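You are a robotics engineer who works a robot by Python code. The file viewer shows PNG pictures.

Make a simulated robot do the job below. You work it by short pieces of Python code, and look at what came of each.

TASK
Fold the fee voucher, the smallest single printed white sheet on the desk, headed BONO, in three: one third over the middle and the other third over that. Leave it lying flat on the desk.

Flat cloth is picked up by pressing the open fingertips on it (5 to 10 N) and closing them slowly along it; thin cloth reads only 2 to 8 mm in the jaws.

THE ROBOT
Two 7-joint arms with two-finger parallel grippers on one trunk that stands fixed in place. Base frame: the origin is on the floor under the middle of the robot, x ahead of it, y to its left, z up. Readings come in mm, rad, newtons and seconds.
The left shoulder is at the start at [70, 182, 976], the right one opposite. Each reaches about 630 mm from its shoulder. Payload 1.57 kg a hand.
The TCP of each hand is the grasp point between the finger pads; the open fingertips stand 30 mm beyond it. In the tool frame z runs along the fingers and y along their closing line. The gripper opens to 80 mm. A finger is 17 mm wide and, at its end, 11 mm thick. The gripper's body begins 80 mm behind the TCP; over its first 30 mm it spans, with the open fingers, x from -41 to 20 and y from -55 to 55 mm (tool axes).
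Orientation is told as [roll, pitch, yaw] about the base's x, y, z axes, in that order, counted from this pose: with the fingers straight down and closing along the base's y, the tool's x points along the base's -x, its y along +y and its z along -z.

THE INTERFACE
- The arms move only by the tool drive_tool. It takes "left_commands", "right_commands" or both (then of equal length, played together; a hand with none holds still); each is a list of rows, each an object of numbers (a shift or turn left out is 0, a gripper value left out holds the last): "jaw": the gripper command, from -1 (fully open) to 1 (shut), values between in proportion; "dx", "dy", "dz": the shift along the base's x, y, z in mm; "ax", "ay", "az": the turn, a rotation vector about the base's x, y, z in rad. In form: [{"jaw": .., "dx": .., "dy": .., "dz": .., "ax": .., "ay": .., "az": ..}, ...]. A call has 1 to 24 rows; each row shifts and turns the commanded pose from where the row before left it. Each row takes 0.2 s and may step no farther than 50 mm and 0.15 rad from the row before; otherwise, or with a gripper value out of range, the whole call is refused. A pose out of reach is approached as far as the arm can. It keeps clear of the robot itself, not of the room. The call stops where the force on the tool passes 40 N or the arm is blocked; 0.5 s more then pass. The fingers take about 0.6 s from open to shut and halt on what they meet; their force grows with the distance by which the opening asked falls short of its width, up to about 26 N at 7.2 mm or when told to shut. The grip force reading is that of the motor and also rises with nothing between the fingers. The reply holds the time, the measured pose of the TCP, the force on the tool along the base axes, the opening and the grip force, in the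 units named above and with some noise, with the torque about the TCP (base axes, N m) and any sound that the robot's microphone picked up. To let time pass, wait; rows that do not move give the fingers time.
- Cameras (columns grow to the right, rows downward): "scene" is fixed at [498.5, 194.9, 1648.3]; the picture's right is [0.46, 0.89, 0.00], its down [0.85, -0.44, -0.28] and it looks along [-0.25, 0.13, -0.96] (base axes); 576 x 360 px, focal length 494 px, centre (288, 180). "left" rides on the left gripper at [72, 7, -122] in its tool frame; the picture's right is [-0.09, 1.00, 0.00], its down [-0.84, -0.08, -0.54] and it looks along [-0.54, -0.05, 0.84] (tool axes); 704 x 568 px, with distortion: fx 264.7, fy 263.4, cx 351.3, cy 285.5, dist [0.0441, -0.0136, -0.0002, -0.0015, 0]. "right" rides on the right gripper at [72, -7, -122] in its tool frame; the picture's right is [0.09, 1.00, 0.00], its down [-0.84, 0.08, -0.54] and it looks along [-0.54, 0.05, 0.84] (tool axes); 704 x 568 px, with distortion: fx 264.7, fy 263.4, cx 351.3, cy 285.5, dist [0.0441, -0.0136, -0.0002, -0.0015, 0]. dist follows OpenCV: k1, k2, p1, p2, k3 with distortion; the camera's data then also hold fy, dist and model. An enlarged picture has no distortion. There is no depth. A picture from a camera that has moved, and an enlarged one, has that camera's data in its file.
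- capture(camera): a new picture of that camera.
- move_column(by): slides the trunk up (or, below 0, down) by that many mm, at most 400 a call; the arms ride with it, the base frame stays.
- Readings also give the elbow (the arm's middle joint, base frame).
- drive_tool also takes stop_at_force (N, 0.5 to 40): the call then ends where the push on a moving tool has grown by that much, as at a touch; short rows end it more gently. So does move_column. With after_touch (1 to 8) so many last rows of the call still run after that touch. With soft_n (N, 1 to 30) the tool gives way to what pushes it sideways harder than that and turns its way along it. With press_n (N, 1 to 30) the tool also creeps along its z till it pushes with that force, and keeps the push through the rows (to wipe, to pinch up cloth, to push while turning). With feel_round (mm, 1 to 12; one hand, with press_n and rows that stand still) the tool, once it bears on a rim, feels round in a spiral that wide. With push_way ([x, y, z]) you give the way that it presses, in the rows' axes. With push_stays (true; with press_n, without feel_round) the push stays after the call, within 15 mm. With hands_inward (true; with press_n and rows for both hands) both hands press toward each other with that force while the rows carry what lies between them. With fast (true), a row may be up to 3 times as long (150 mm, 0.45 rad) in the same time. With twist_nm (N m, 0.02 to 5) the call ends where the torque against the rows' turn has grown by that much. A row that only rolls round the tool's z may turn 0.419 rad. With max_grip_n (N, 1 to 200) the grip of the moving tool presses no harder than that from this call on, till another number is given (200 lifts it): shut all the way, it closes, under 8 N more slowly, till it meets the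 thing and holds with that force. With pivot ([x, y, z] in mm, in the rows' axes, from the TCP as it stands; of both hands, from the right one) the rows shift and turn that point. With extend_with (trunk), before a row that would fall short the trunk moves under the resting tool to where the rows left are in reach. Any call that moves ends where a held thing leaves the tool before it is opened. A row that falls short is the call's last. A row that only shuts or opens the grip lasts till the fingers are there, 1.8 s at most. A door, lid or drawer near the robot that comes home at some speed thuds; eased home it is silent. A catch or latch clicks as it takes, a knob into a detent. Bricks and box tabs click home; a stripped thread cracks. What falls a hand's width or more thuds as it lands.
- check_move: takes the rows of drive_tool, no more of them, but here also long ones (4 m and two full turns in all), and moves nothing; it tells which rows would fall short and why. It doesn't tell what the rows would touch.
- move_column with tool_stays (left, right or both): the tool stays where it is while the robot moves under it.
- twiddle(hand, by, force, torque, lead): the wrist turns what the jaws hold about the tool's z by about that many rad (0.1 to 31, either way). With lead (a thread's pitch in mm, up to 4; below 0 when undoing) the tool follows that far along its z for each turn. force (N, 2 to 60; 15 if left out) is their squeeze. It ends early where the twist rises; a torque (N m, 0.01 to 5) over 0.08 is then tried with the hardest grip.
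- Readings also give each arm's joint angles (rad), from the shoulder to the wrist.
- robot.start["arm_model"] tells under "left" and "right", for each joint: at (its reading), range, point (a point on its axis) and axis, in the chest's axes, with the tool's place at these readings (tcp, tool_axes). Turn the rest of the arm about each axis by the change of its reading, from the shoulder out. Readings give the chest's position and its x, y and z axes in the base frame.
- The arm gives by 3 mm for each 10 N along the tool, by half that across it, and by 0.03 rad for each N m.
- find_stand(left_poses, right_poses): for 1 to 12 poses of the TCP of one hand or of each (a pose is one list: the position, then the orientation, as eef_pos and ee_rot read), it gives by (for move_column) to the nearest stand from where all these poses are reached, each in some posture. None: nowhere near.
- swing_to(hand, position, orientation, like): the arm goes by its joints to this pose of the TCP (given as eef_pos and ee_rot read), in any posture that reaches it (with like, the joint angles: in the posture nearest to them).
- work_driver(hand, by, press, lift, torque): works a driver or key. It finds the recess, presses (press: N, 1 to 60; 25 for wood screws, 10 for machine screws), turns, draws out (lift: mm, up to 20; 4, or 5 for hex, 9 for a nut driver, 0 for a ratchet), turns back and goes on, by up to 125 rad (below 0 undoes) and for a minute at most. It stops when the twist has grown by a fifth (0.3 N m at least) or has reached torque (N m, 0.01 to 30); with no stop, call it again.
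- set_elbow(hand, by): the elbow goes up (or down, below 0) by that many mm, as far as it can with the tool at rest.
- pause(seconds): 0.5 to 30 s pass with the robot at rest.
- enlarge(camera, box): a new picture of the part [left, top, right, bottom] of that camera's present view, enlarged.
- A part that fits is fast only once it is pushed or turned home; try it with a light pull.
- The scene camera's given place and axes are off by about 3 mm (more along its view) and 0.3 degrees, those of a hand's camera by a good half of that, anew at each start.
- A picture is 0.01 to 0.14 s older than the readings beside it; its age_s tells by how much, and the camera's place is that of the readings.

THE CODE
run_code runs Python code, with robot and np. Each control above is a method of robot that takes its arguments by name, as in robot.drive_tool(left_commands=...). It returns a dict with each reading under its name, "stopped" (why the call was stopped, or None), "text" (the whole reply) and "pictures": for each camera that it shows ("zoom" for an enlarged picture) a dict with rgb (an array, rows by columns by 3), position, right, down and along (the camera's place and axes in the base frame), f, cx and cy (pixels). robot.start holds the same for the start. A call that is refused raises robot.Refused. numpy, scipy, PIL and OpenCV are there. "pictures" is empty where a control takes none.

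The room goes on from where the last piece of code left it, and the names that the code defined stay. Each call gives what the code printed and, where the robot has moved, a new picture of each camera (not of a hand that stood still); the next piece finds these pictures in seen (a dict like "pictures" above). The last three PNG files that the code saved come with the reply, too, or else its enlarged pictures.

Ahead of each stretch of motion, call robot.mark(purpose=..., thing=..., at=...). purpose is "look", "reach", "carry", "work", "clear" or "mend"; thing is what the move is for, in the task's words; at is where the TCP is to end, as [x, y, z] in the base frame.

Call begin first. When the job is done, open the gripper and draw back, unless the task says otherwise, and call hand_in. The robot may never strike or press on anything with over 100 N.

Request:
begin()

```text
The code runs in /workdir/runs/start0.
time_s: 0.0
left_eef_pos: [257.6, 376.4, 981.1]
left_ee_rot: [-0.001, 0.0, 0.0]
left_wrist_force: [0.5, -0.6, -0.5]
left_moment: [0.01, 0.01, -0.02]
left_opening: 79.8
left_gripper_force: 0.0
left_joint angles: [0.14, 2.14, 0.251, 1.459, 2.136, -1.981, 0.044]
left_elbow: [76.0, 363.4, 1099.4]
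right_eef_pos: [328.6, 6.2, 1003.9]
right_ee_rot: [0.0, 0.002, 0.002]
right_wrist_force: [-0.1, 0.3, 0.8]
right_moment: [0.0, 0.03, -0.03]
right_opening: 79.8
right_gripper_force: 0.0
right_joint angles: [2.274, -0.052, -1.478, 0.911, 2.14, -2.009, 1.127]
right_elbow: [235.6, -150.4, 1116.9]
trunk travel left (down, up): [-613.0, 327.0]
chest position: [2.2, 1.8, 975.9]
chest axes: [[1.0, 0.0, -0.0018], [0.0, 1.0, -0.002], [0.0018, 0.002, 1.0]]
at 0 s; pictures: scene, right, left
```

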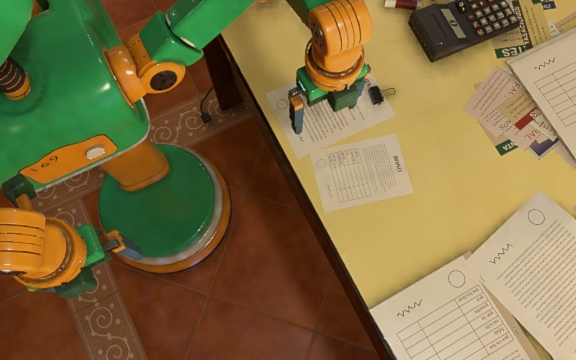

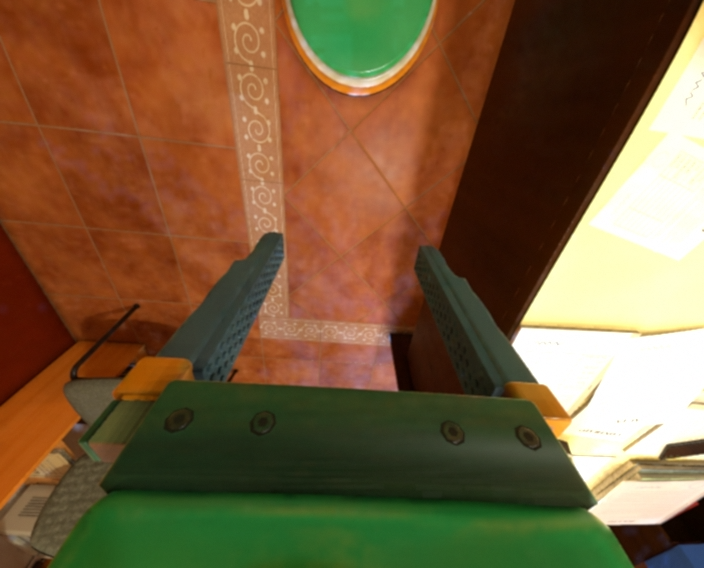

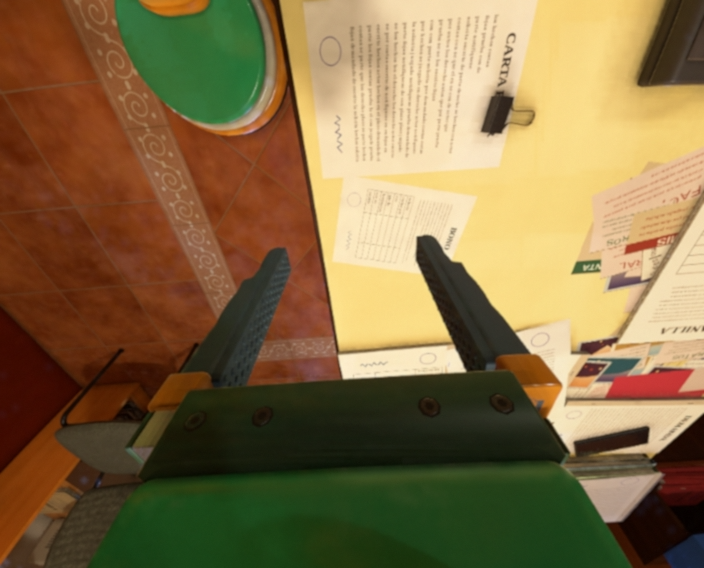

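```python
import numpy as np, cv2
from PIL import Image
print(robot.start.keys())
for k,v in robot.start['pictures'].items():
    print(k,{a:(b if a!='rgb' else b.shape) for a,b in v.items()})
print(robot.start['arm_model'])
z=robot.enlarge(camera='scene',box=[290,110,440,230])
print(z['text'])
zs=z['pictures']['zoom']; print({a:(b if a!='rgb' else b.shape) for a,b in zs.items()})
z=robot.enlarge(camera='left',box=[310,150,500,300])
zl=z['pictures']['zoom']; print({a:(b if a!='rgb' else b.shape) for a,b in zl.items()})
z=robot.enlarge(camera='scene',box=[200,0,576,360])
```

```text
dict_keys(['stopped', 'text', 'time_s', 'left_eef_pos', 'left_ee_rot', 'left_wrist_force', 'left_moment', 'left_opening', 'left_gripper_force', 'left_joint angles', 'left_elbow', 'right_eef_pos', 'right_ee_rot', 'right_wrist_force', 'right_moment', 'right_opening', 'right_gripper_force', 'right_joint angles', 'right_elbow', 'trunk travel left (down, up)', 'chest position', 'chest axes', 'pictures', 'arm_model'])
scene {'position': array([ 498.5,  194.9, 1648.3]), 'right': array([0.456, 0.89 , 0.   ]), 'down': array([ 0.8539, -0.4375, -0.282 ]), 'along': array([-0.251 ,  0.1286, -0.9594]), 'f': 494.5, 'cx': 288.0, 'cy': 180.0, 'age_s': 0.138, 'rgb': (360, 576, 3)}
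right {'position': array([ 257.3,   -2.2, 1127.8]), 'right': array([-0.0932,  0.9957, -0.0016]), 'down': array([0.8369, 0.0792, 0.5415]), 'along': array([ 0.5393,  0.0491, -0.8407]), 'f': 264.7, 'cx': 351.3, 'cy': 285.5, 'fy': 263.4, 'dist': array([ 0.0441, -0.0136, -0.0002, -0.0015,  0.    ]), 'model': 'radial', 'age_s': 0.131, 'rgb': (568, 704, 3)}
left {'position': array([ 185. ,  382.2, 1102.6]), 'right': array([ 9.240e-02,  9.958e-01, -9.000e-04]), 'down': array([ 0.8378, -0.0773,  0.5406]), 'along': array([ 0.5382, -0.0507, -0.8413]), 'f': 264.7, 'cx': 351.3, 'cy': 285.5, 'fy': 263.4, 'dist': array([ 0.0441, -0.0136, -0.0002, -0.0015,  0.    ]), 'model': 'radial', 'age_s': 0.112, 'rgb': (568, 704, 3)}
{'left': {'at': [0.13893, 2.13908, 0.2522, 1.45962, 2.13541, -1.9806, 0.04311], 'range': [[-1.15192, 2.96706], [-0.40143, 2.56563], [-2.56563, 2.56563], [0.03491, 2.51327], [-2.86234, 2.86234], [-2.00713, 2.00713], [-3.00197, 3.00197]], 'point': [[68.2, 127.8, 0.2], [68.2, 180.1, 0.3], [63.3, 235.2, 35.3], [72.5, 360.9, 124.7], [127.6, 377.3, 161.6], [253.1, 371.8, 216.6], [253.2, 371.9, 161.6]], 'axis': [[0.0, -1.0, -0.002], [0.9901, -0.0003, 0.1402], [0.0755, -0.8418, -0.5345], [0.3615, 0.5227, -0.7721], [-0.9152, 0.0407, -0.4009], [-0.0429, -0.9991, -0.0034], [-0.0028, -0.0033, 1.0]], 'slides': [False, False, False, False, False, False, False], 'tcp': [253.7, 372.5, 6.6], 'tool_axes': [[-1.0, -0.0002, -0.0028], [-0.0002, 1.0, 0.0033], [0.0028, 0.0033, -1.0]]}, 'right': {'at': [2.27504, -0.05271, -1.4776, 0.91019, 2.14012, -2.00922, 1.12678], 'range': [[-1.15192, 2.96706], [-0.40143, 2.56563], [-2.56563, 2.56563], [0.03491, 2.51327], [-2.86234, 2.86234], [-2.00713, 2.00713], [-3.00197, 3.00197]], 'point': [[68.2, -131.7, -0.3], [68.2, -184.0, -0.4], [118.0, -180.6,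 42.0], [231.9, -150.5, 142.0], [271.7, -110.5, 180.5], [324.8, 1.4, 239.2], [324.9, 1.6, 184.2]], 'axis': [[0.0, -1.0, -0.002], [0.6488, 0.0015, -0.7609], [0.7599, 0.0514, 0.648], [-0.6423, -0.0944, 0.7606], [0.387, 0.8166, 0.4282], [0.9035, -0.4287, 0.0009], [0.0025, 0.0032, -1.0]], 'slides': [False, False, False, False, False, False, False], 'tcp': [325.3, 2.1, 29.2], 'tool_axes': [[-1.0, -0.001, -0.0025], [-0.001, 1.0, 0.0032], [0.0025, 0.0032, -1.0]]}}
3.00 times; it has an f, cx and cy of its own
{'position': array([ 498.5,  194.9, 1648.3]), 'right': array([0.456, 0.89 , 0.   ]), 'down': array([ 0.8539, -0.4375, -0.282 ]), 'along': array([-0.251 ,  0.1286, -0.9594]), 'f': 1483.6, 'cx': 57.0, 'cy': 210.0, 'age_s': 0.138, 'rgb': (360, 576, 3)}
{'position': array([ 185. ,  382.2, 1102.6]), 'right': array([ 9.240e-02,  9.958e-01, -9.000e-04]), 'down': array([ 0.8378, -0.0773,  0.5406]), 'along': array([ 0.5382, -0.0507, -0.8413]), 'f': 988.5, 'cx': 154.0, 'cy': 508.8, 'age_s': 0.112, 'rgb': (570, 704, 3)}
at 0 s; pictures: 002_zoom.png, 003_zoom.png, 004_zoom.png
```

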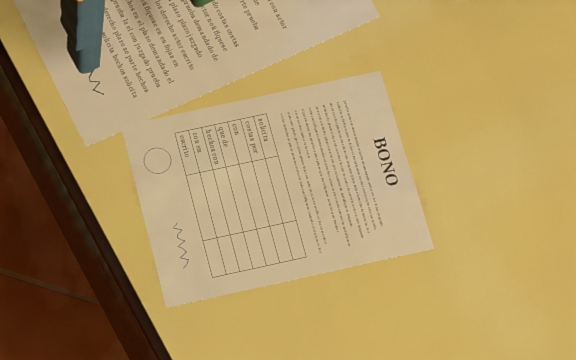

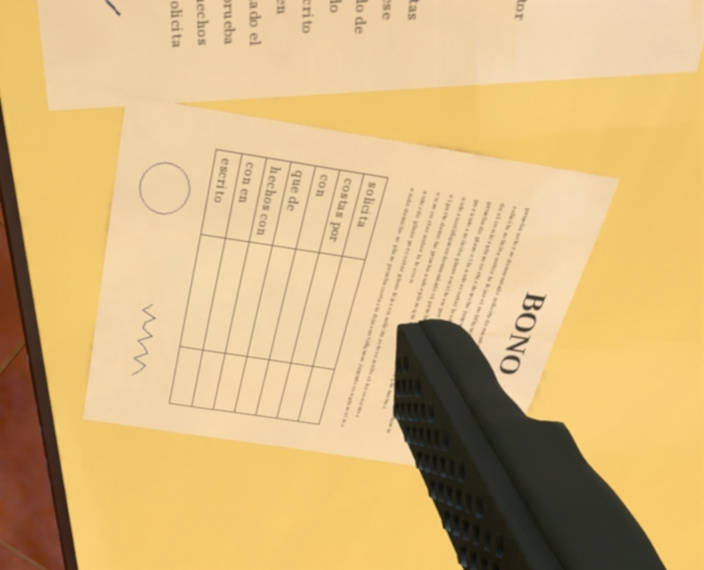

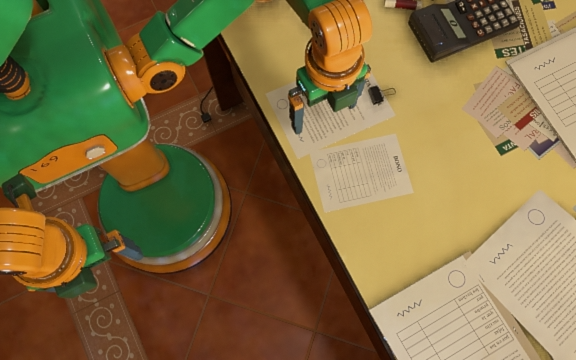

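```python
def ray(p,u,v):
    if 'dist' in p and p.get('dist') is not None:
        K=np.array([[p['f'],0,p['cx']],[0,p.get('fy',p['f']),p['cy']],[0,0,1.]])
        x,y=cv2.undistortPoints(np.array([[[u,v]]],float),K,np.array(p['dist'],float))[0,0]
    else:
        x=(u-p['cx'])/p['f']; y=(v-p['cy'])/p.get('fy',p['f'])
    d=np.array(p['along'])+x*np.array(p['right'])+y*np.array(p['down'])
    return np.array(p['position'],float),d/np.linalg.norm(d)
def onz(p,u,v,z):
    o,d=ray(p,u,v); return o+d*(z-o[2])/d[2]
def tri(*a):
    A=np.zeros((3,3));b=np.zeros(3);R=[ray(*x) for x in a]
    for o,d in R:
        M=np.eye(3)-np.outer(d,d);A+=M;b+=M@o
    X=np.linalg.solve(A,b)
    return X,[np.linalg.norm(np.cross(X-o,d)) for o,d in R]
def proj(p,X):
    X=np.array(X,float)-p['position']
    c=np.array([X@p['right'],X@p['down'],X@p['along']])
    x,y=c[0]/c[2],c[1]/c[2]
    if 'dist' in p:
        k1,k2,p1,p2,k3=p['dist'];r2=x*x+y*y;s=1+k1*r2+k2*r2*r2
        x,y=x*s+2*p1*x*y+p2*(r2+2*x*x),y*s+p1*(r2+2*y*y)+2*p2*x*y
    return np.array([p['cx']+p['f']*x,p['cy']+p.get('fy',p['f'])*y])
np.set_printoptions(precision=1,suppress=True)
for n,a,b in [('TL',(380,71),(619,179)),('BR',(167,307),(83,418)),('BL',(122,121),(124,105)),('circ',(157.5,160.5),(164.5,188)),('cartaBL',(87,146),(49,110)),('t1',(174.5,133),(217,149)),('t2',(212,277.5),(169,404)),('t3',(306,257),(319,424)),('t4',(266,113.5),(388,177)),('cartaT',(379,16),(697,71))]:
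    print(n,tri((zs,*a),(zl,*b)))
z=robot.enlarge(camera='right',box=[570,110,704,280]); zr=z['pictures']['zoom']
z=robot.enlarge(camera='scene',box=[300,125,420,220]); zs2=z['pictures']['zoom']
z=robot.enlarge(camera='left',box=[300,150,380,220]); 
```

```text
TL (array([282.2, 530. , 774.2]), [np.float64(4.9244503076968815), np.float64(4.9244503076967865)])
BR (array([353.5, 341.5, 774.1]), [np.float64(1.9381881215612171), np.float64(1.9381881215613388)])
BL (array([241.9, 369.2, 793.8]), [np.float64(1.5689208677842843), np.float64(1.5689208677841948)])
circ (array([270.6, 379.1, 780. ]), [np.float64(1.8713215148240157), np.float64(1.8713215148239517)])
cartaBL (array([243.2, 345.3, 782.2]), [np.float64(1.111109901833736), np.float64(1.111109901833693)])
t1 (array([259.9, 396.7, 780.8]), [np.float64(1.9468890543863178), np.float64(1.9468890543861692)])
t2 (array([350.1, 374.1, 775.1]), [np.float64(2.0248633601357247), np.float64(2.024863360135883)])
t3 (array([364.8, 430.5, 773. ]), [np.float64(3.037792165754314), np.float64(3.037792165754431)])
t4 (array([274.2, 452.5, 778.4]), [np.float64(3.3996577081364703), np.float64(3.3996577081362886)])
cartaT (array([250.5, 547.9, 776. ]), [np.float64(4.97036602712758), np.float64(4.9703660271276675)])
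at 0 s; pictures: 005_zoom.png, 006_zoom.png, 007_zoom.png
```

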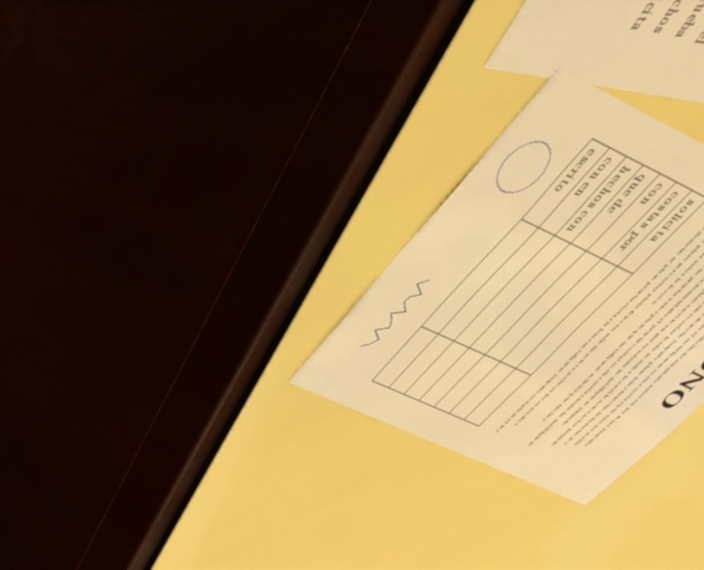

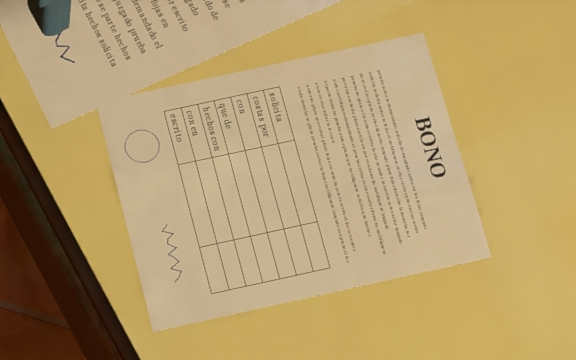

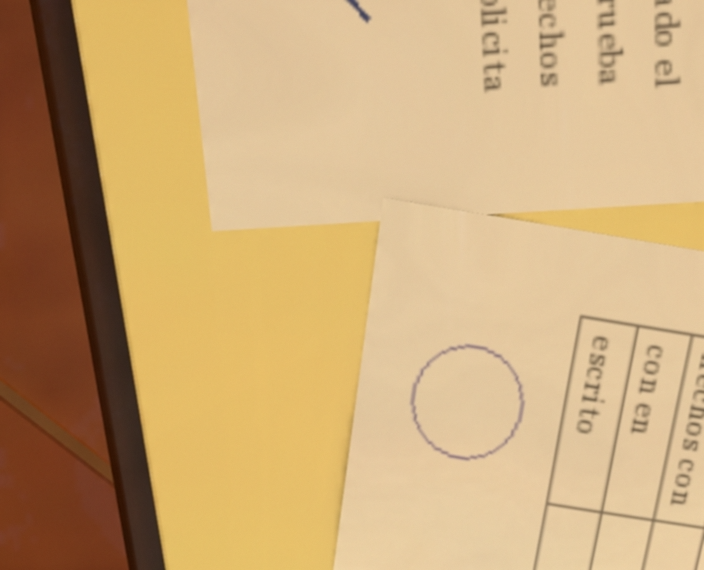

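```python
pts={'BR':((153,331),(83,418),(289,381)),'TR':((491,257),None,(585,504)),'TL':((423,33),(619,179),None),'BL':((97,95),(124,102),(560,66)),
't1':((164,111),(217,149),(592,138)),'t2':((211.5,293.5),(169,404),(372,380)),'t3':((329.5,267.5),(319,424),(480,426)),'circ':((142,146),(164.5,188),(524,167)),'cartaBL':((53,127),(49,110),(484,68))}
for n,(a,b,c) in pts.items():
    L=[(zs2,*a)]
    if b: L.append((zl,*b))
    if c: L.append((zr,*c))
    X,e=tri(*L); print(n,X,np.array(e))
    if b and c: print('   LR',tri((zl,*b),(zr,*c))[0])
    print('     z=775',[onz(*l,775)[:2] for l in L])
S=robot.start['pictures']['scene']
for u,v in [(221,35),(369,309),(300,180),(395,360)]: print(onz(S,u,v,775))
L=robot.start['pictures']['left']
for u,v in [(280,0),(312,175),(338,352)]: print(onz(L,u,v,775))
```

```text
BR [355.8 340.1 765.9] [5.  1.7 3.7]
   LR [358.1 338.4 763.4]
     z=775 [array([354.2, 342.6]), array([352.2, 339.9]), array([355. , 327.6])]
TR [398.  507.7 762.1] [3.6 3.6]
     z=775 [array([396.3, 504.9]), array([395.7, 487. ])]
TL [282.3 530.  774.2] [4.9 4.9]
     z=775 [array([281.6, 534.9]), array([281.8, 524.4])]
BL [240.5 369.3 769.1] [8.2 4.9 5.1]
   LR [243.3 366.3 765.9]
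     z=775 [array([236.5, 374.6]), array([243.7, 367.1]), array([241.8, 356.2])]
t1 [260.2 397.5 766.1] [5.6 3.1 3.3]
   LR [262.1 395.4 764.2]
     z=775 [array([258.9, 400.1]), array([260.5, 395.1]), array([261.2, 383.2])]
t2 [352.4 373.7 766.3] [5.2 2.1 3.5]
   LR [354.6 371.8 764.1]
     z=775 [array([350.8, 376.3]), array([349.3, 372.2]), array([351.5, 360.5])]
t3 [366.9 430.8 766.4] [5.2 2.4 3.2]
   LR [368.7 428.8 764.9]
     z=775 [array([365.4, 433.1]), array([362.8, 427.3]), array([366., 417.])]
circ [271.3 379.2 766.7] [5.4 2.7 3.3]
   LR [273.2 377.1 764.7]
     z=775 [array([270. , 381.9]), array([271.1, 377.4]), array([272.1, 366.1])]
cartaBL [243.  344.3 766.3] [6.  3.  3.8]
   LR [245.1 342.  763.8]
     z=775 [array([241.4, 347.5]), array([243.9, 343.5]), array([244.7, 331.2])]
[-62.5 330.7 775. ]
[537.8 330.4 775. ]
[280.1 331.6 775. ]
[628.8 328.  775. ]
[100.4 329.3 775. ]
[239.2 331.5 775. ]
[530.9 326.5 775. ]
at 0 s; pictures: none, as the robot has not moved
```

```python
def enh(p,name,lo=2,hi=99.5):
    g=cv2.cvtColor(p['rgb'],cv2.COLOR_RGB2GRAY).astype(float)
    g=cv2.GaussianBlur(g,(0,0),1.0)
    m=np.median(g); out=np.clip((g-m)*12+128,0,255).astype(np.uint8)
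    Image.fromarray(out).save(name)
enh(zl,'e1.png'); 
a=robot.enlarge(camera='right',box=[585,125,700,235])['pictures']['zoom']
Image.fromarray(a['rgb']).save('e2.png'); enh(zr,'e3.png')
from scipy.spatial.transform import Rotation as Rot
R0=np.diag([-1.,1,-1])
def rpy(Rt): return Rot.from_matrix(Rt@R0.T).as_euler('xyz')
def Rof(e): return Rot.from_euler('xyz',e).as_matrix()@R0
def frame(zdir,ydir):
    z=np.array(zdir,float);z/=np.linalg.norm(z);y=np.array(ydir,float);y-=z*(y@z);y/=np.linalg.norm(y)
    return np.c_[np.cross(y,z),y,z]
np.set_printoptions(precision=2,suppress=True)
for tip in [(300,340,766),(300,370,766),(300,400,766),(250,400,766),(300,430,766),(380,350,766)]:
  for tilt in [15,30,45,60]:
    az=np.arctan2(tip[1]+182,tip[0]-70); t=np.radians(tilt)
    zd=np.array([np.cos(az)*np.cos(t),np.sin(az)*np.cos(t),-np.sin(t)])
    Rt=frame(zd,[-np.sin(az),np.cos(az),0])
    p=np.array(tip)-30*zd
    try:
        r=robot.find_stand(right_poses=[list(p)+list(rpy(Rt))])
        print(tip,tilt,r['text'][:150].replace('\n',' '))
    except Exception as e: print(tip,tilt,'ERR',e)
```

```text
(300, 340, 766) 15 by: None
(300, 340, 766) 30 by: None
(300, 340, 766) 45 by: None
(300, 340, 766) 60 by: None
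(300, 370, 766) 15 by: None
(300, 370, 766) 30 by: None
(300, 370, 766) 45 by: None
(300, 370, 766) 60 by: None
(300, 400, 766) 15 by: None
(300, 400, 766) 30 by: None
(300, 400, 766) 45 by: None
(300, 400, 766) 60 by: None
(250, 400, 766) 15 by: None
(250, 400, 766) 30 by: None
(250, 400, 766) 45 by: None
(250, 400, 766) 60 by: None
(300, 430, 766) 15 by: None
(300, 430, 766) 30 by: None
(300, 430, 766) 45 by: None
(300, 430, 766) 60 by: None
(380, 350, 766) 15 by: None
(380, 350, 766) 30 by: None
(380, 350, 766) 45 by: None
(380, 350, 766) 60 by: None
at 0 s; pictures: scene, e1.png, e2.png, e3.png
```

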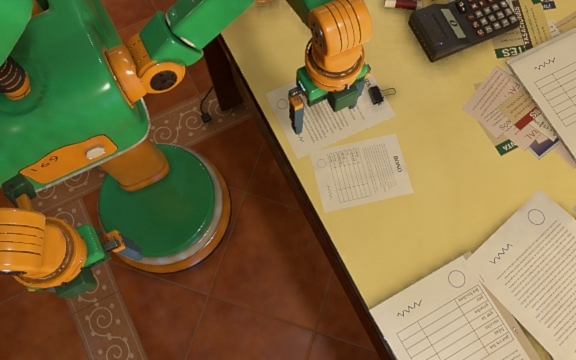

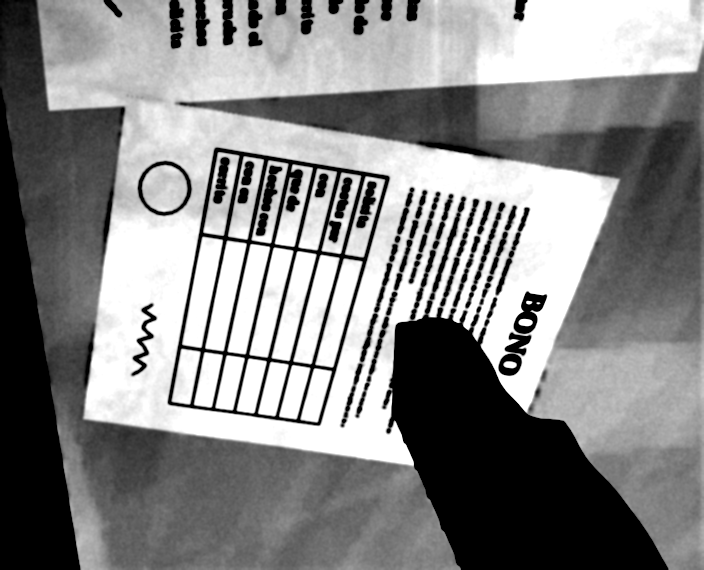

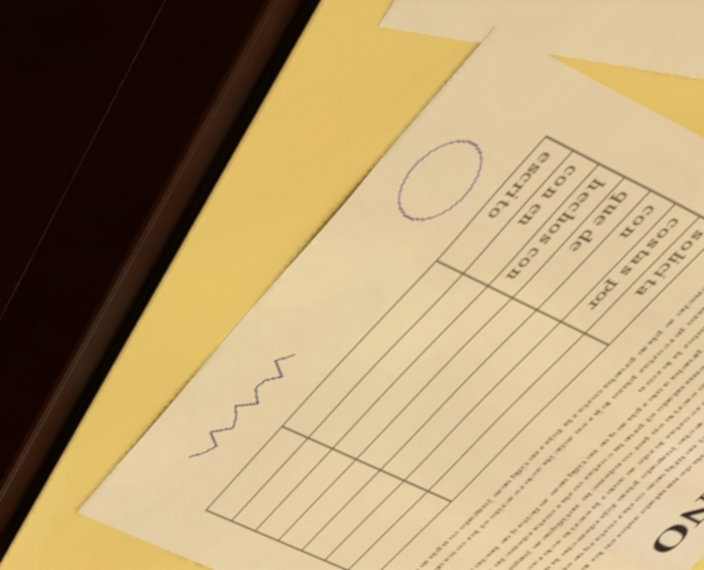

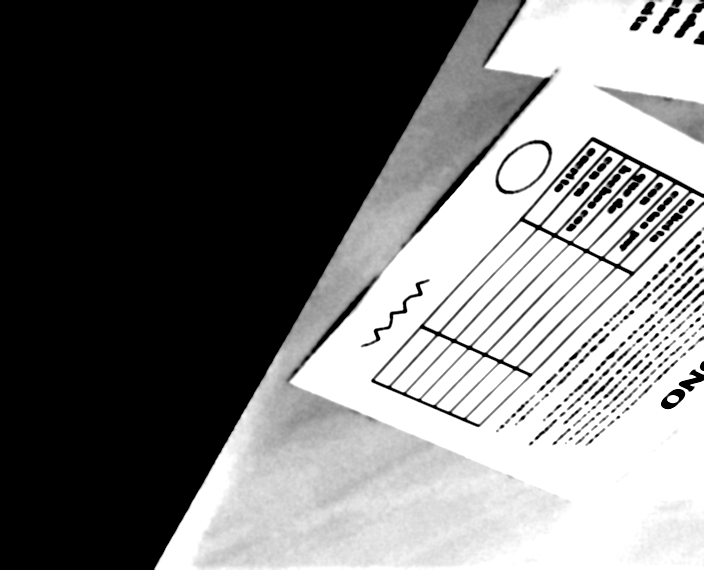

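```python
from scipy.optimize import least_squares
AM=robot.start['arm_model']
def fk(side,q,full=False):
    m=AM[side];R=np.eye(3);t=np.zeros(3);P=[]
    for i in range(7):
        ax=np.array(m['axis'][i]);p=np.array(m['point'][i])
        P.append(R@p+t)
        Ri=Rot.from_rotvec(ax/np.linalg.norm(ax)*(q[i]-m['at'][i])).as_matrix()
        t=t+R@(p-Ri@p);R=R@Ri
    T=np.array(m['tool_axes']).T
    return (R@np.array(m['tcp'])+t,R@T,P) if full else (R@np.array(m['tcp'])+t,R@T)
chest0=np.array(robot.start['chest position'])
def ik(side,p,Rt,ch,q0=None,n=1,seed=0,margin=0.03):
    rg=np.array(AM[side]['range']);rs=np.random.RandomState(seed);out=[]
    for k in range(n):
        qi=np.array(q0) if (k==0 and q0 is not None) else rs.uniform(rg[:,0],rg[:,1])
        qi=np.clip(qi,rg[:,0]+margin+1e-3,rg[:,1]-margin-1e-3)
        def f(q):
            a,R=fk(side,q);return np.r_[a+ch-p,200*Rot.from_matrix(R@Rt.T).as_rotvec(),0.3*(q-qi)]
        s=least_squares(f,qi,bounds=(rg[:,0]+margin,rg[:,1]-margin),max_nfev=60)
        out.append((np.linalg.norm(s.fun[:6]),s.x))
    out.sort(key=lambda a:a[0]);return out
print(fk('left',robot.start['left_joint angles'])[0]+chest0)
for x in [200,260,320]:
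 for tilt in [0,15,30]:
  best=None
  for y in range(240,420,20):
    tip=(x,y,768)
    az=np.arctan2(tip[1]+182,tip[0]-70); t=np.radians(tilt)
    zd=np.array([np.cos(az)*np.cos(t),np.sin(az)*np.cos(t),-np.sin(t)])
    ok=None
    for yd in ([-np.sin(az),np.cos(az),0],[np.sin(az),-np.cos(az),0]):
        Rt=frame(zd,yd);p=np.array(tip)-30*zd
        r=robot.find_stand(right_poses=[list(p)+list(rpy(Rt))])
        if r.get('by') is not None: ok=r['by'];break
    if ok is None: break
    best=(y,ok)
  print(x,tilt,best)
```

```text
[255.7  374.39 982.72]
solution.py:74: UserWarning: Gimbal lock detected. Setting third angle to zero since it is not possible to uniquely determine all angles.
200 0 (320, -300.0)
200 15 (320, -100.0)
200 30 (300, 0.0)
260 0 (340, -300.0)
260 15 (320, 0.0)
260 30 (300, 0.0)
320 0 (340, -200.0)
320 15 (320, -100.0)
320 30 (300, -100.0)
at 0 s; pictures: scene
```

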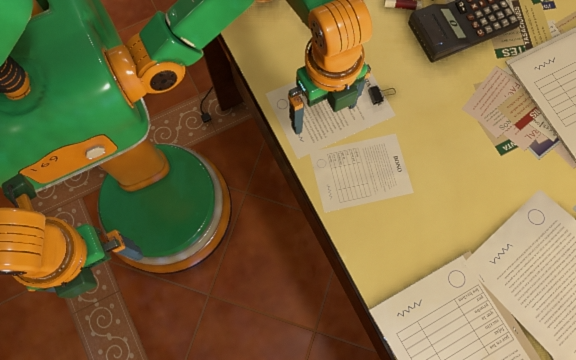

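```python
ZD=765.
def ortho(p,x0,x1,y0,y1,s=2,z=None,grid=50):
    z=ZD if z is None else z
    xs=np.arange(x0,x1,1/s);ys=np.arange(y1,y0,-1/s)
    X,Y=np.meshgrid(xs,ys);P=np.stack([X,Y,np.full_like(X,z)],-1)-p['position']
    c=np.stack([P@p['right'],P@p['down'],P@p['along']],-1);x=c[...,0]/c[...,2];y=c[...,1]/c[...,2]
    if 'dist' in p:
        k1,k2,p1,p2,k3=p['dist'];r2=x*x+y*y;sc=1+k1*r2+k2*r2*r2
        x,y=x*sc+2*p1*x*y+p2*(r2+2*x*x),y*sc+p1*(r2+2*y*y)+2*p2*x*y
        x[r2>4]=99
    u=(p['cx']+p['f']*x).astype(np.float32);v=(p['cy']+p.get('fy',p['f'])*y).astype(np.float32)
    u[c[...,2]<=0]=-9
    im=cv2.remap(np.ascontiguousarray(p['rgb']),u,v,cv2.INTER_CUBIC)
    if grid:
      ov=im.copy()
      for gx in range(int(np.ceil(x0/grid)*grid),int(x1),grid):
        cv2.line(ov,(int((gx-x0)*s),0),(int((gx-x0)*s),im.shape[0]),(0,0,255),1);cv2.putText(im,str(gx),(int((gx-x0)*s)+2,12),0,0.4,(255,0,0),1);cv2.putText(ov,str(gx),(int((gx-x0)*s)+2,12),0,0.4,(255,0,0),1)
      for gy in range(int(np.ceil(y0/grid)*grid),int(y1),grid):
        cv2.line(ov,(0,int((y1-gy)*s)),(im.shape[1],int((y1-gy)*s)),(0,0,255),1);cv2.putText(im,str(gy),(2,int((y1-gy)*s)-2),0,0.4,(255,0,0),1);cv2.putText(ov,str(gy),(2,int((y1-gy)*s)-2),0,0.4,(255,0,0),1)
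      im=cv2.addWeighted(im,0.7,ov,0.3,0)
    return im
Image.fromarray(ortho(S,0,700,250,850,1.3)).save('o1.png')
Image.fromarray(ortho(zs2,220,420,310,560,3.5,grid=20)).save('o2.png')
for n,uv in dict(BR=(153,331),TR=(491,257),TL=(423,33),BL=(100,96)).items(): print(n,onz(zs2,*uv,ZD))
import warnings; warnings.filterwarnings('ignore')
for x in [260,320,380]:
  for y,roll in [(328,90),(328,75),(328,60),(340,0),(345,-30),(345,-45),(345,-60),(400,-45),(400,-60)]:
    res=[]
    for yaw0 in (0,np.pi):
        Rt=Rot.from_rotvec([np.radians(roll),0,0]).as_matrix()@Rof([0,0,yaw0])
        p=np.array([x,y,770])-30*Rt[:,2]
        r=robot.find_stand(left_poses=[list(p)+list(rpy(Rt))]); res.append(r.get('by'))
    print(x,y,roll,res)
```

```text
BR [352.52 344.33 765.  ]
TR [395.17 508.5  765.  ]
TL [279.15 538.76 765.  ]
BL [234.6  377.76 765.  ]
260 328 90 [0.0, 0.0]
260 328 75 [0.0, 0.0]
260 328 60 [0.0, 0.0]
260 340 0 [0.0, 0.0]
260 345 -30 [0.0, 0.0]
260 345 -45 [0.0, 0.0]
260 345 -60 [None, None]
260 400 -45 [None, None]
260 400 -60 [None, None]
320 328 90 [0.0, 0.0]
320 328 75 [0.0, 0.0]
320 328 60 [0.0, 0.0]
320 340 0 [0.0, 0.0]
320 345 -30 [0.0, 0.0]
320 345 -45 [None, None]
320 345 -60 [None, None]
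320 400 -45 [None, None]
320 400 -60 [None, None]
380 328 90 [-100.0, -100.0]
380 328 75 [-100.0, -100.0]
380 328 60 [0.0, 0.0]
380 340 0 [0.0, 0.0]
380 345 -30 [None, None]
380 345 -45 [None, None]
380 345 -60 [None, None]
380 400 -45 [None, None]
380 400 -60 [None, None]
at 0 s; pictures: scene, o1.png, o2.png
```

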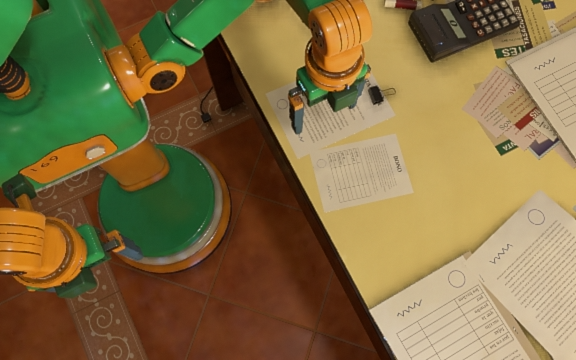

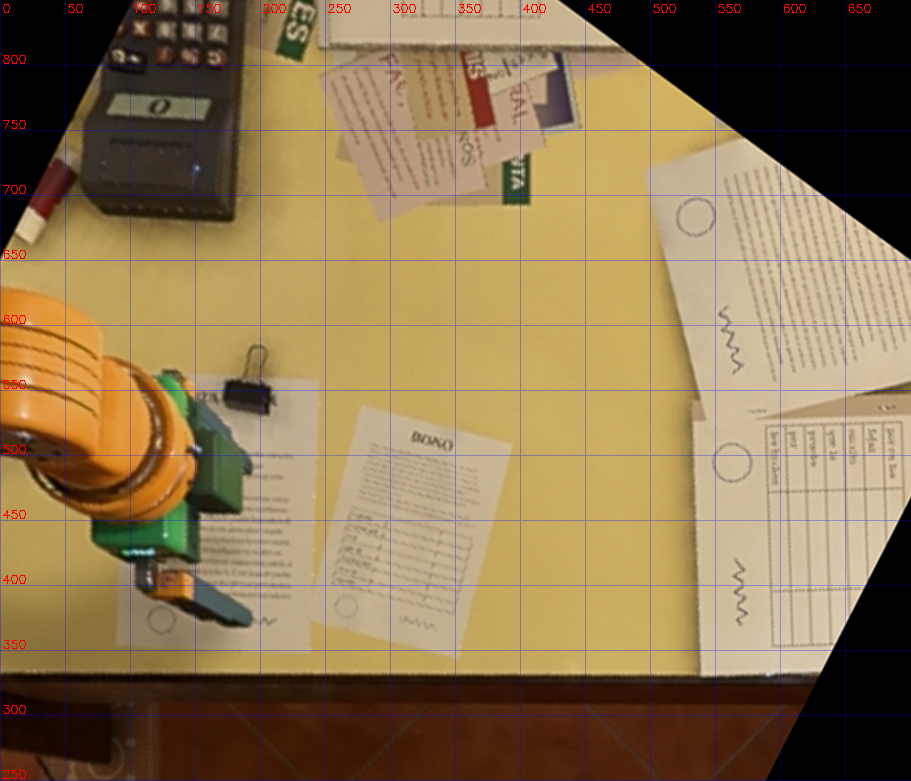

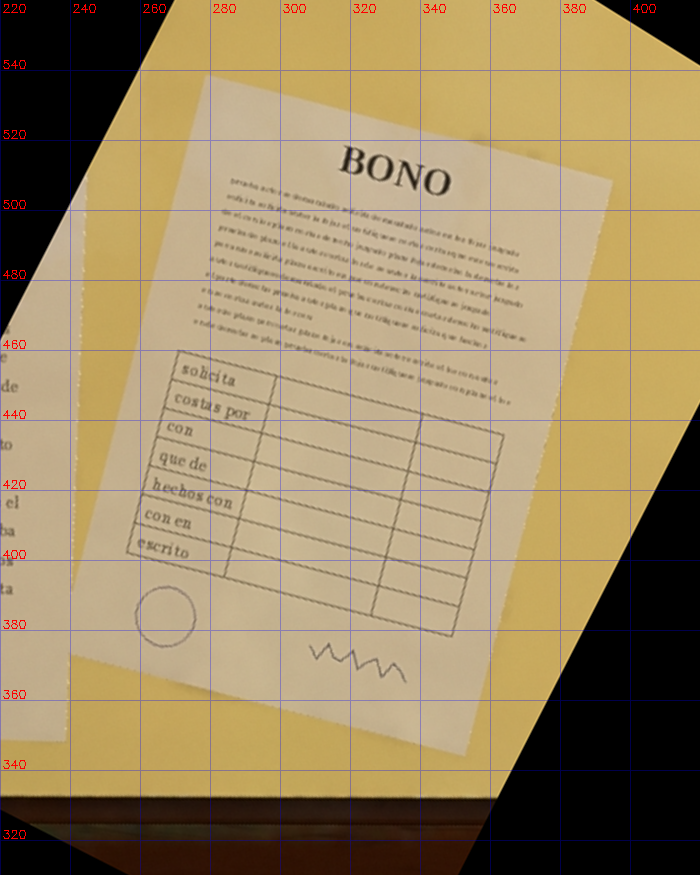

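```python
import time
def Rz(a): return Rot.from_rotvec([0,0,np.radians(a)]).as_matrix()
def Rx(a): return Rot.from_rotvec([np.radians(a),0,0]).as_matrix()
def Ry(a): return Rot.from_rotvec([0,np.radians(a),0]).as_matrix()
def HR(yaw,roll): return Rz(yaw)@Rx(roll)@R0
t0=time.time()
for (x,y,yaw) in [(305,335,0),(305,380,0),(340,345,30),(360,360,45),(380,380,60),(400,400,90),(380,450,135),(350,450,180)]:
    out=[]
    for roll in [-15,-30,-40,-50,-60]:
        Rt=HR(yaw,roll);p=np.array([x,y,770])-30*Rt[:,2]
        out.append((roll,robot.find_stand(left_poses=[list(p)+list(rpy(Rt))]).get('by')))
    print(x,y,yaw,out)
print(time.time()-t0)
```

```text
305 335 0 [(-15, 0.0), (-30, 0.0), (-40, 0.0), (-50, None), (-60, None)]
305 380 0 [(-15, 0.0), (-30, 0.0), (-40, None), (-50, None), (-60, None)]
340 345 30 [(-15, 0.0), (-30, 0.0), (-40, 0.0), (-50, 0.0), (-60, -100.0)]
360 360 45 [(-15, 0.0), (-30, 0.0), (-40, 0.0), (-50, 0.0), (-60, -100.0)]
380 380 60 [(-15, 0.0), (-30, 0.0), (-40, 0.0), (-50, 0.0), (-60, 0.0)]
400 400 90 [(-15, 0.0), (-30, 0.0), (-40, 0.0), (-50, 0.0), (-60, 0.0)]
380 450 135 [(-15, 0.0), (-30, 0.0), (-40, 0.0), (-50, 0.0), (-60, 0.0)]
350 450 180 [(-15, 0.0), (-30, 0.0), (-40, 0.0), (-50, 0.0), (-60, 0.0)]
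9.011794567108154
at 0 s; pictures: scene
```

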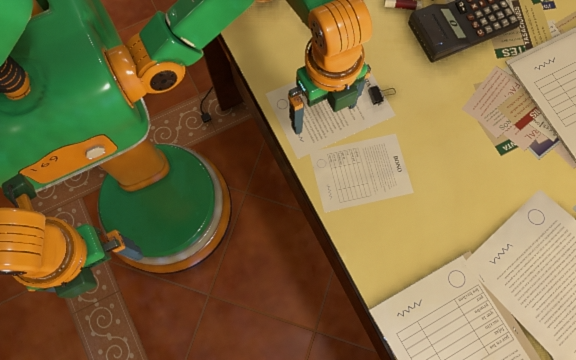

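```python
from scipy.spatial.transform import Slerp
st={'r':robot.start}
def pose(r=None):
    r=r or st['r']; return np.array(r['left_eef_pos'],float),Rof(r['left_ee_rot'])
def tip(r=None):
    p,R=pose(r); return p+30*R[:,2]
def show(r):
    st['r']=r
    print('t',r['time_s'],'stop',r['stopped'],'tcp',r['left_eef_pos'],'tip',tip(r),'rot',np.degrees(r['left_ee_rot']),'F',r['left_wrist_force'],'M',r['left_moment'],'open',r['left_opening'],'gf',r['left_gripper_force'],'\n  q',r['left_joint angles'],'elb',r['left_elbow'],'chest',r['chest position'])
    ex=[l for l in r['text'].split('\n') if not l.startswith(('left_','right_','time_s','trunk','chest'))]
    if ex: print('  ',ex)
def jaw(o): return float(np.clip(1-o/40.,-1,1))
def rows_from(poses,start=None):
    p,R=start or pose(); rows=[]
    for P in poses:
        d=P[0]-p; a=Rot.from_matrix(P[1]@R.T).as_rotvec()
        row=dict(dx=float(d[0]),dy=float(d[1]),dz=float(d[2]),ax=float(a[0]),ay=float(a[1]),az=float(a[2]))
        if len(P)>2 and P[2] is not None: row['jaw']=jaw(P[2])
        rows.append(row);p,R=P[0],P[1]
    return rows
def ease(n,k=0.6):
    t=np.arange(1,n+1)/n; return (1-k)*t+k*(0.5-0.5*np.cos(np.pi*t))
def line(a,b,n,o=None,k=0.6):
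    sl=Slerp([0,1],Rot.from_matrix([a[1],b[1]]))
    return [(a[0]+(b[0]-a[0])*t,sl(min(t,1)).as_matrix(),o) for t in ease(n,k)]
def T(tp,R): return (np.array(tp,float)-30*R[:,2],R)
def drive(rows,**k):
    r=robot.drive_tool(left_commands=rows,**k); show(r); return r
def chk(rows):
    r=robot.check_move(left_commands=rows); print(r['text'][:600]); return r
tgt=T([323.5,457.5,ZD+22],HR(-14.6,0))
rows=rows_from(line(pose(),tgt,8,50))
chk(rows)
robot.mark(purpose='reach',thing='fee voucher',at=[323.5,457.5,ZD+30])
drive(rows)
```

```text
every row is in reach
t 2.8 stop None tcp [322.7, 455.8, 816.6] tip [322.69 455.77 786.6 ] rot [ -0.06   0.   -14.5 ] F [0.7, -1.3, 0.1] M [-0.01, 0.03, 0.0] open 49.9 gf 0.1 
  q [-0.494, 1.981, 0.215, 1.183, 2.023, -1.433, -0.525] elb [134.0, 379.4, 1048.4] chest [2.5, 2.1, 976.1]
   ["left joints allow a turn about the tool's z of: [2.443, -3.84]"]
at 3 s; pictures: scene, left
```

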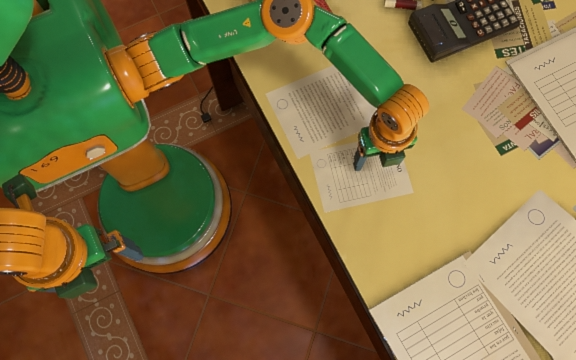

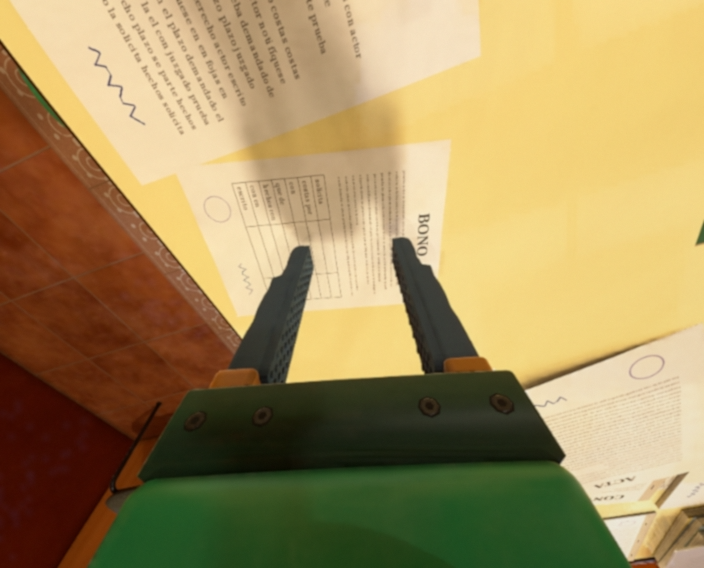

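```python
Lp=seen['left']
for n,uv in dict(BL=(177,175),TL=(451,140),BR=(237,316),t1=(232,183.5),t4=(325,175),carta=(143,184)).items(): print(n,onz(Lp,*uv,ZD))
for uv in [(0,45),(120,183),(236,332)]: print('edge',onz(Lp,*uv,ZD))
Image.fromarray(ortho(Lp,220,420,310,560,3.5,grid=20)).save('o2.png')
robot.mark(purpose='reach',thing='fee voucher',at=[323,456,ZD+30])
r=drive([dict(dz=-8),dict(dz=-6)]+[dict(dz=-1.5)]*10,stop_at_force=3)
```

```text
BL [249.05 371.33 765.  ]
TL [285.46 530.35 765.  ]
BR [356.05 343.38 765.  ]
t1 [263.85 399.51 765.  ]
t4 [278.17 455.55 765.  ]
carta [246.71 348.52 765.  ]
edge [172.04 330.93 765.  ]
edge [241.81 336.   765.  ]
edge [371.29 332.68 765.  ]
t 5.8 stop stopped in row 12 (left hand): the force on the tool changed by as much as was asked; the commanded pose now lies on the row's line, as far along as the tool got tcp [322.5, 456.8, 791.1] tip [322.49 456.77 761.1 ] rot [ -0.06   0.   -14.5 ] F [-0.3, 0.1, -0.2] M [-0.03, -0.01, -0.03] open 49.9 gf 0.0 
  q [-0.564, 1.951, 0.216, 1.21, 2.011, -1.351, -0.515] elb [133.5, 381.2, 1038.8] chest [2.3, 1.9, 976.1]
   ["left joints allow a turn about the tool's z of: [2.443, -3.84]", "stopped in row 12 (left hand): the force on the tool changed by as much as was asked; the commanded pose now lies on the row's line, as far along as the tool got"]
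at 6 s; pictures: scene, left, o2.png
```

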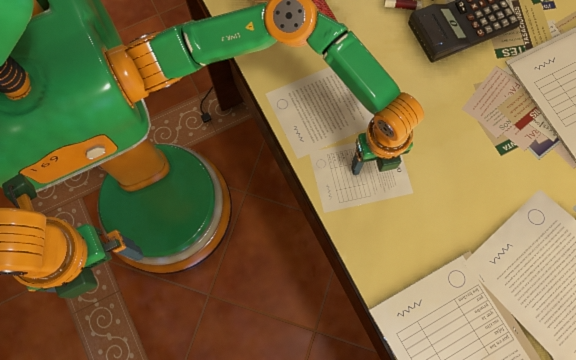

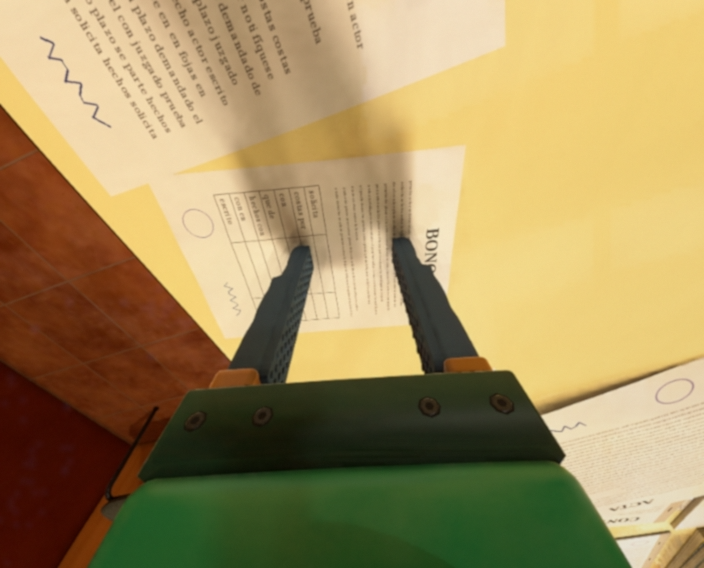

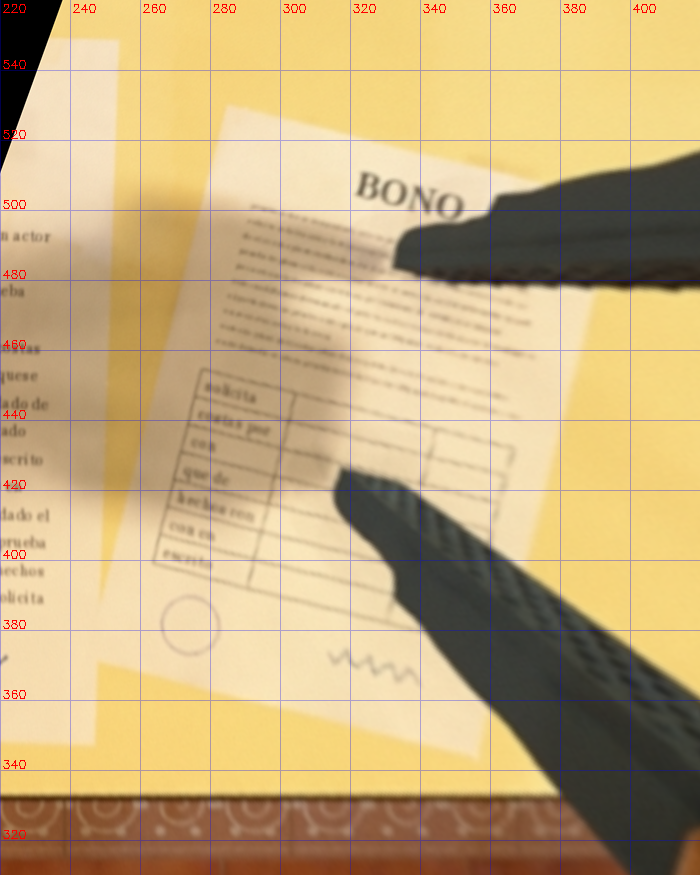

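```python
Lp2=seen['left']
for zz in (758,760,762):
    print(zz)
    for n,uv,uv2 in [('BL',(177,175),(149,183)),('TL',(451,140),(465,145.5)),('BR',(237,316),(225,339)),('t1',(232,183.5),(213.5,194)),('t4',(325,175),(319,185)),('carta',(143,184),(111,195))]: print(n,onz(Lp,*uv,zz),onz(Lp2,*uv2,zz))
    print([onz(zs2,*uv,zz)[:2] for uv in [(153,331),(491,257),(423,33)]])
    print([onz(Lp2,*uv,zz)[:2] for uv in [(0,104),(111,238),(224,358)]])
    print([onz(zr,*uv,zz)[:2] for uv in [(289,381),(585,504),(592,138),(474,0),(151,570)]])
    print([onz(zl,*uv,zz)[:2] for uv in [(83,418),(619,179),(217,149),(0,95),(77,570)]])
a=robot.enlarge(camera='left',box=[270,200,450,300])
```

```text
758
BL [248.84 366.9  758.  ] [247.73 365.49 758.  ]
TL [286.72 532.33 758.  ] [286.9  530.07 758.  ]
BR [360.15 337.83 758.  ] [361.22 335.84 758.  ]
t1 [264.24 396.22 758.  ] [263.9  394.53 758.  ]
t4 [279.13 454.52 758.  ] [278.94 452.06 758.  ]
carta [246.4  343.17 758.  ] [246.12 341.41 758.  ]
[array([351.36, 345.51]), array([394.35, 510.98]), array([277.41, 541.48])]
[array([196.18, 325.99]), array([265.96, 321.1 ]), array([379.38, 322.75])]
[array([359.69, 343.47]), array([402.42, 510.57]), array([261.38, 401.75]), array([225.43, 330.12]), array([454.95, 330.77])]
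[array([360.84, 337.67]), array([286.87, 531.74]), array([264.38, 395.78]), array([240.88, 326.2 ]), array([433.66, 325.44])]
760
BL [248.9  368.17 760.  ] [247.82 366.97 760.  ]
TL [286.36 531.76 760.  ] [286.48 529.43 760.  ]
BR [358.98 339.41 760.  ] [359.84 337.7  760.  ]
t1 [264.13 397.16 760.  ] [263.77 395.64 760.  ]
t4 [278.86 454.81 760.  ] [278.62 452.42 760.  ]
carta [246.49 344.7  760.  ] [246.23 343.2  760.  ]
[array([351.69, 345.17]), array([394.59, 510.27]), array([277.91, 540.7 ])]
[array([196.94, 327.98]), array([265.81, 323.15]), array([377.76, 324.79])]
[array([359.13, 341.6 ]), array([401.63, 507.79]), array([261.36, 399.57]), array([225.6 , 328.32]), array([453.88, 328.97])]
[array([359.82, 337.93]), array([286.28, 530.87]), array([263.92, 395.7 ]), array([240.55, 326.52]), array([432.22, 325.77])]
762
BL [248.96 369.43 762.  ] [247.9  368.46 762.  ]
TL [286.  531.2 762. ] [286.06 528.78 762.  ]
BR [357.81 341.   762.  ] [358.45 339.57 762.  ]
t1 [264.02 398.1  762.  ] [263.65 396.74 762.  ]
t4 [278.58 455.11 762.  ] [278.3  452.78 762.  ]
carta [246.58 346.23 762.  ] [246.33 345.   762.  ]
[array([352.02, 344.83]), array([394.82, 509.56]), array([278.41, 539.93])]
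[array([197.69, 329.97]), array([265.66, 325.21]), array([376.14, 326.82])]
[array([358.58, 339.73]), array([400.85, 505.02]), array([261.34, 397.38]), array([225.78, 326.53]), array([452.81, 327.17])]
[array([358.8 , 338.19]), array([285.69, 530.  ]), array([263.46, 395.62]), array([240.23, 326.85]), array([430.77, 326.1 ])]
at 6 s; pictures: 198_zoom.png
```

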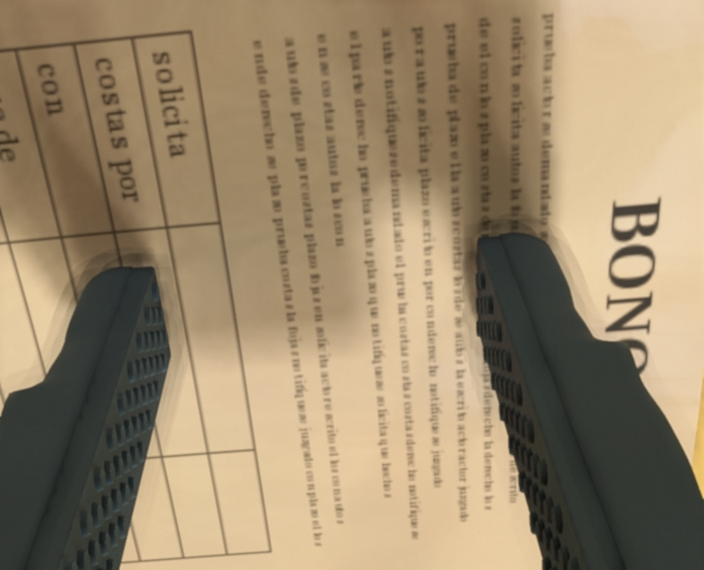

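```python
ZD=760.5; YE=326.5
p,R=pose()
tgt=(np.array([327,401.8,p[2]]),Rz(14.6)@R)
rows=[dict(dz=0)]*2+rows_from(line((p,R),tgt,10))
robot.mark(purpose='work',thing='fee voucher',at=[327,402,790])
r=drive(rows,press_n=4)
```

```text
t 8.6 stop None tcp [326.8, 401.0, 790.5] tip [326.65 400.97 760.5 ] rot [-0.06  0.29 -0.06] F [0.1, 0.7, 3.7] M [-0.06, -0.02, 0.03] open 49.7 gf 0.1 
  q [-0.445, 1.986, 0.155, 1.511, 1.976, -1.293, 0.009] elb [129.7, 380.8, 1048.1] chest [2.0, 1.5, 976.2]
   ["left joints allow a turn about the tool's z of: [2.967, -3.491]"]
at 9 s; pictures: scene, left
```

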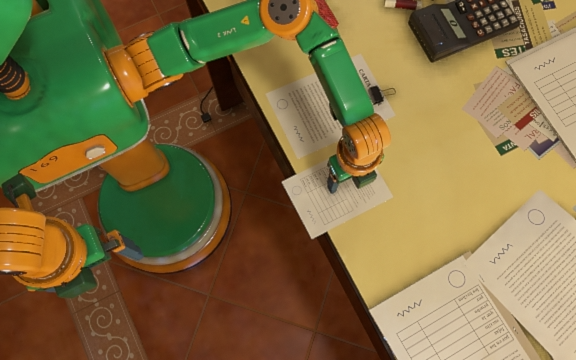

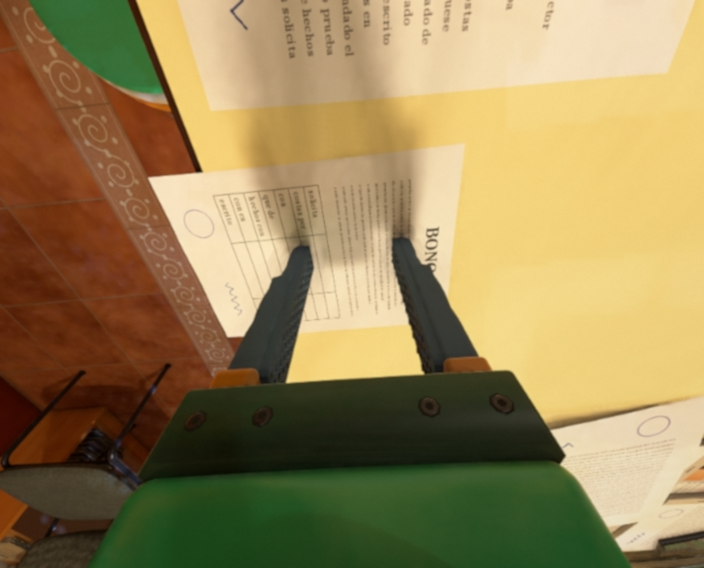

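```python
zr=robot.enlarge(camera='right',box=[540,130,704,270])['pictures']['zoom']
zl=robot.enlarge(camera='left',box=[110,140,330,360])['pictures']['zoom']
zs=robot.enlarge(camera='scene',box=[270,140,410,245])['pictures']['zoom']
```

```text
at 9 s; pictures: 201_zoom.png, 202_zoom.png, 203_zoom.png
```

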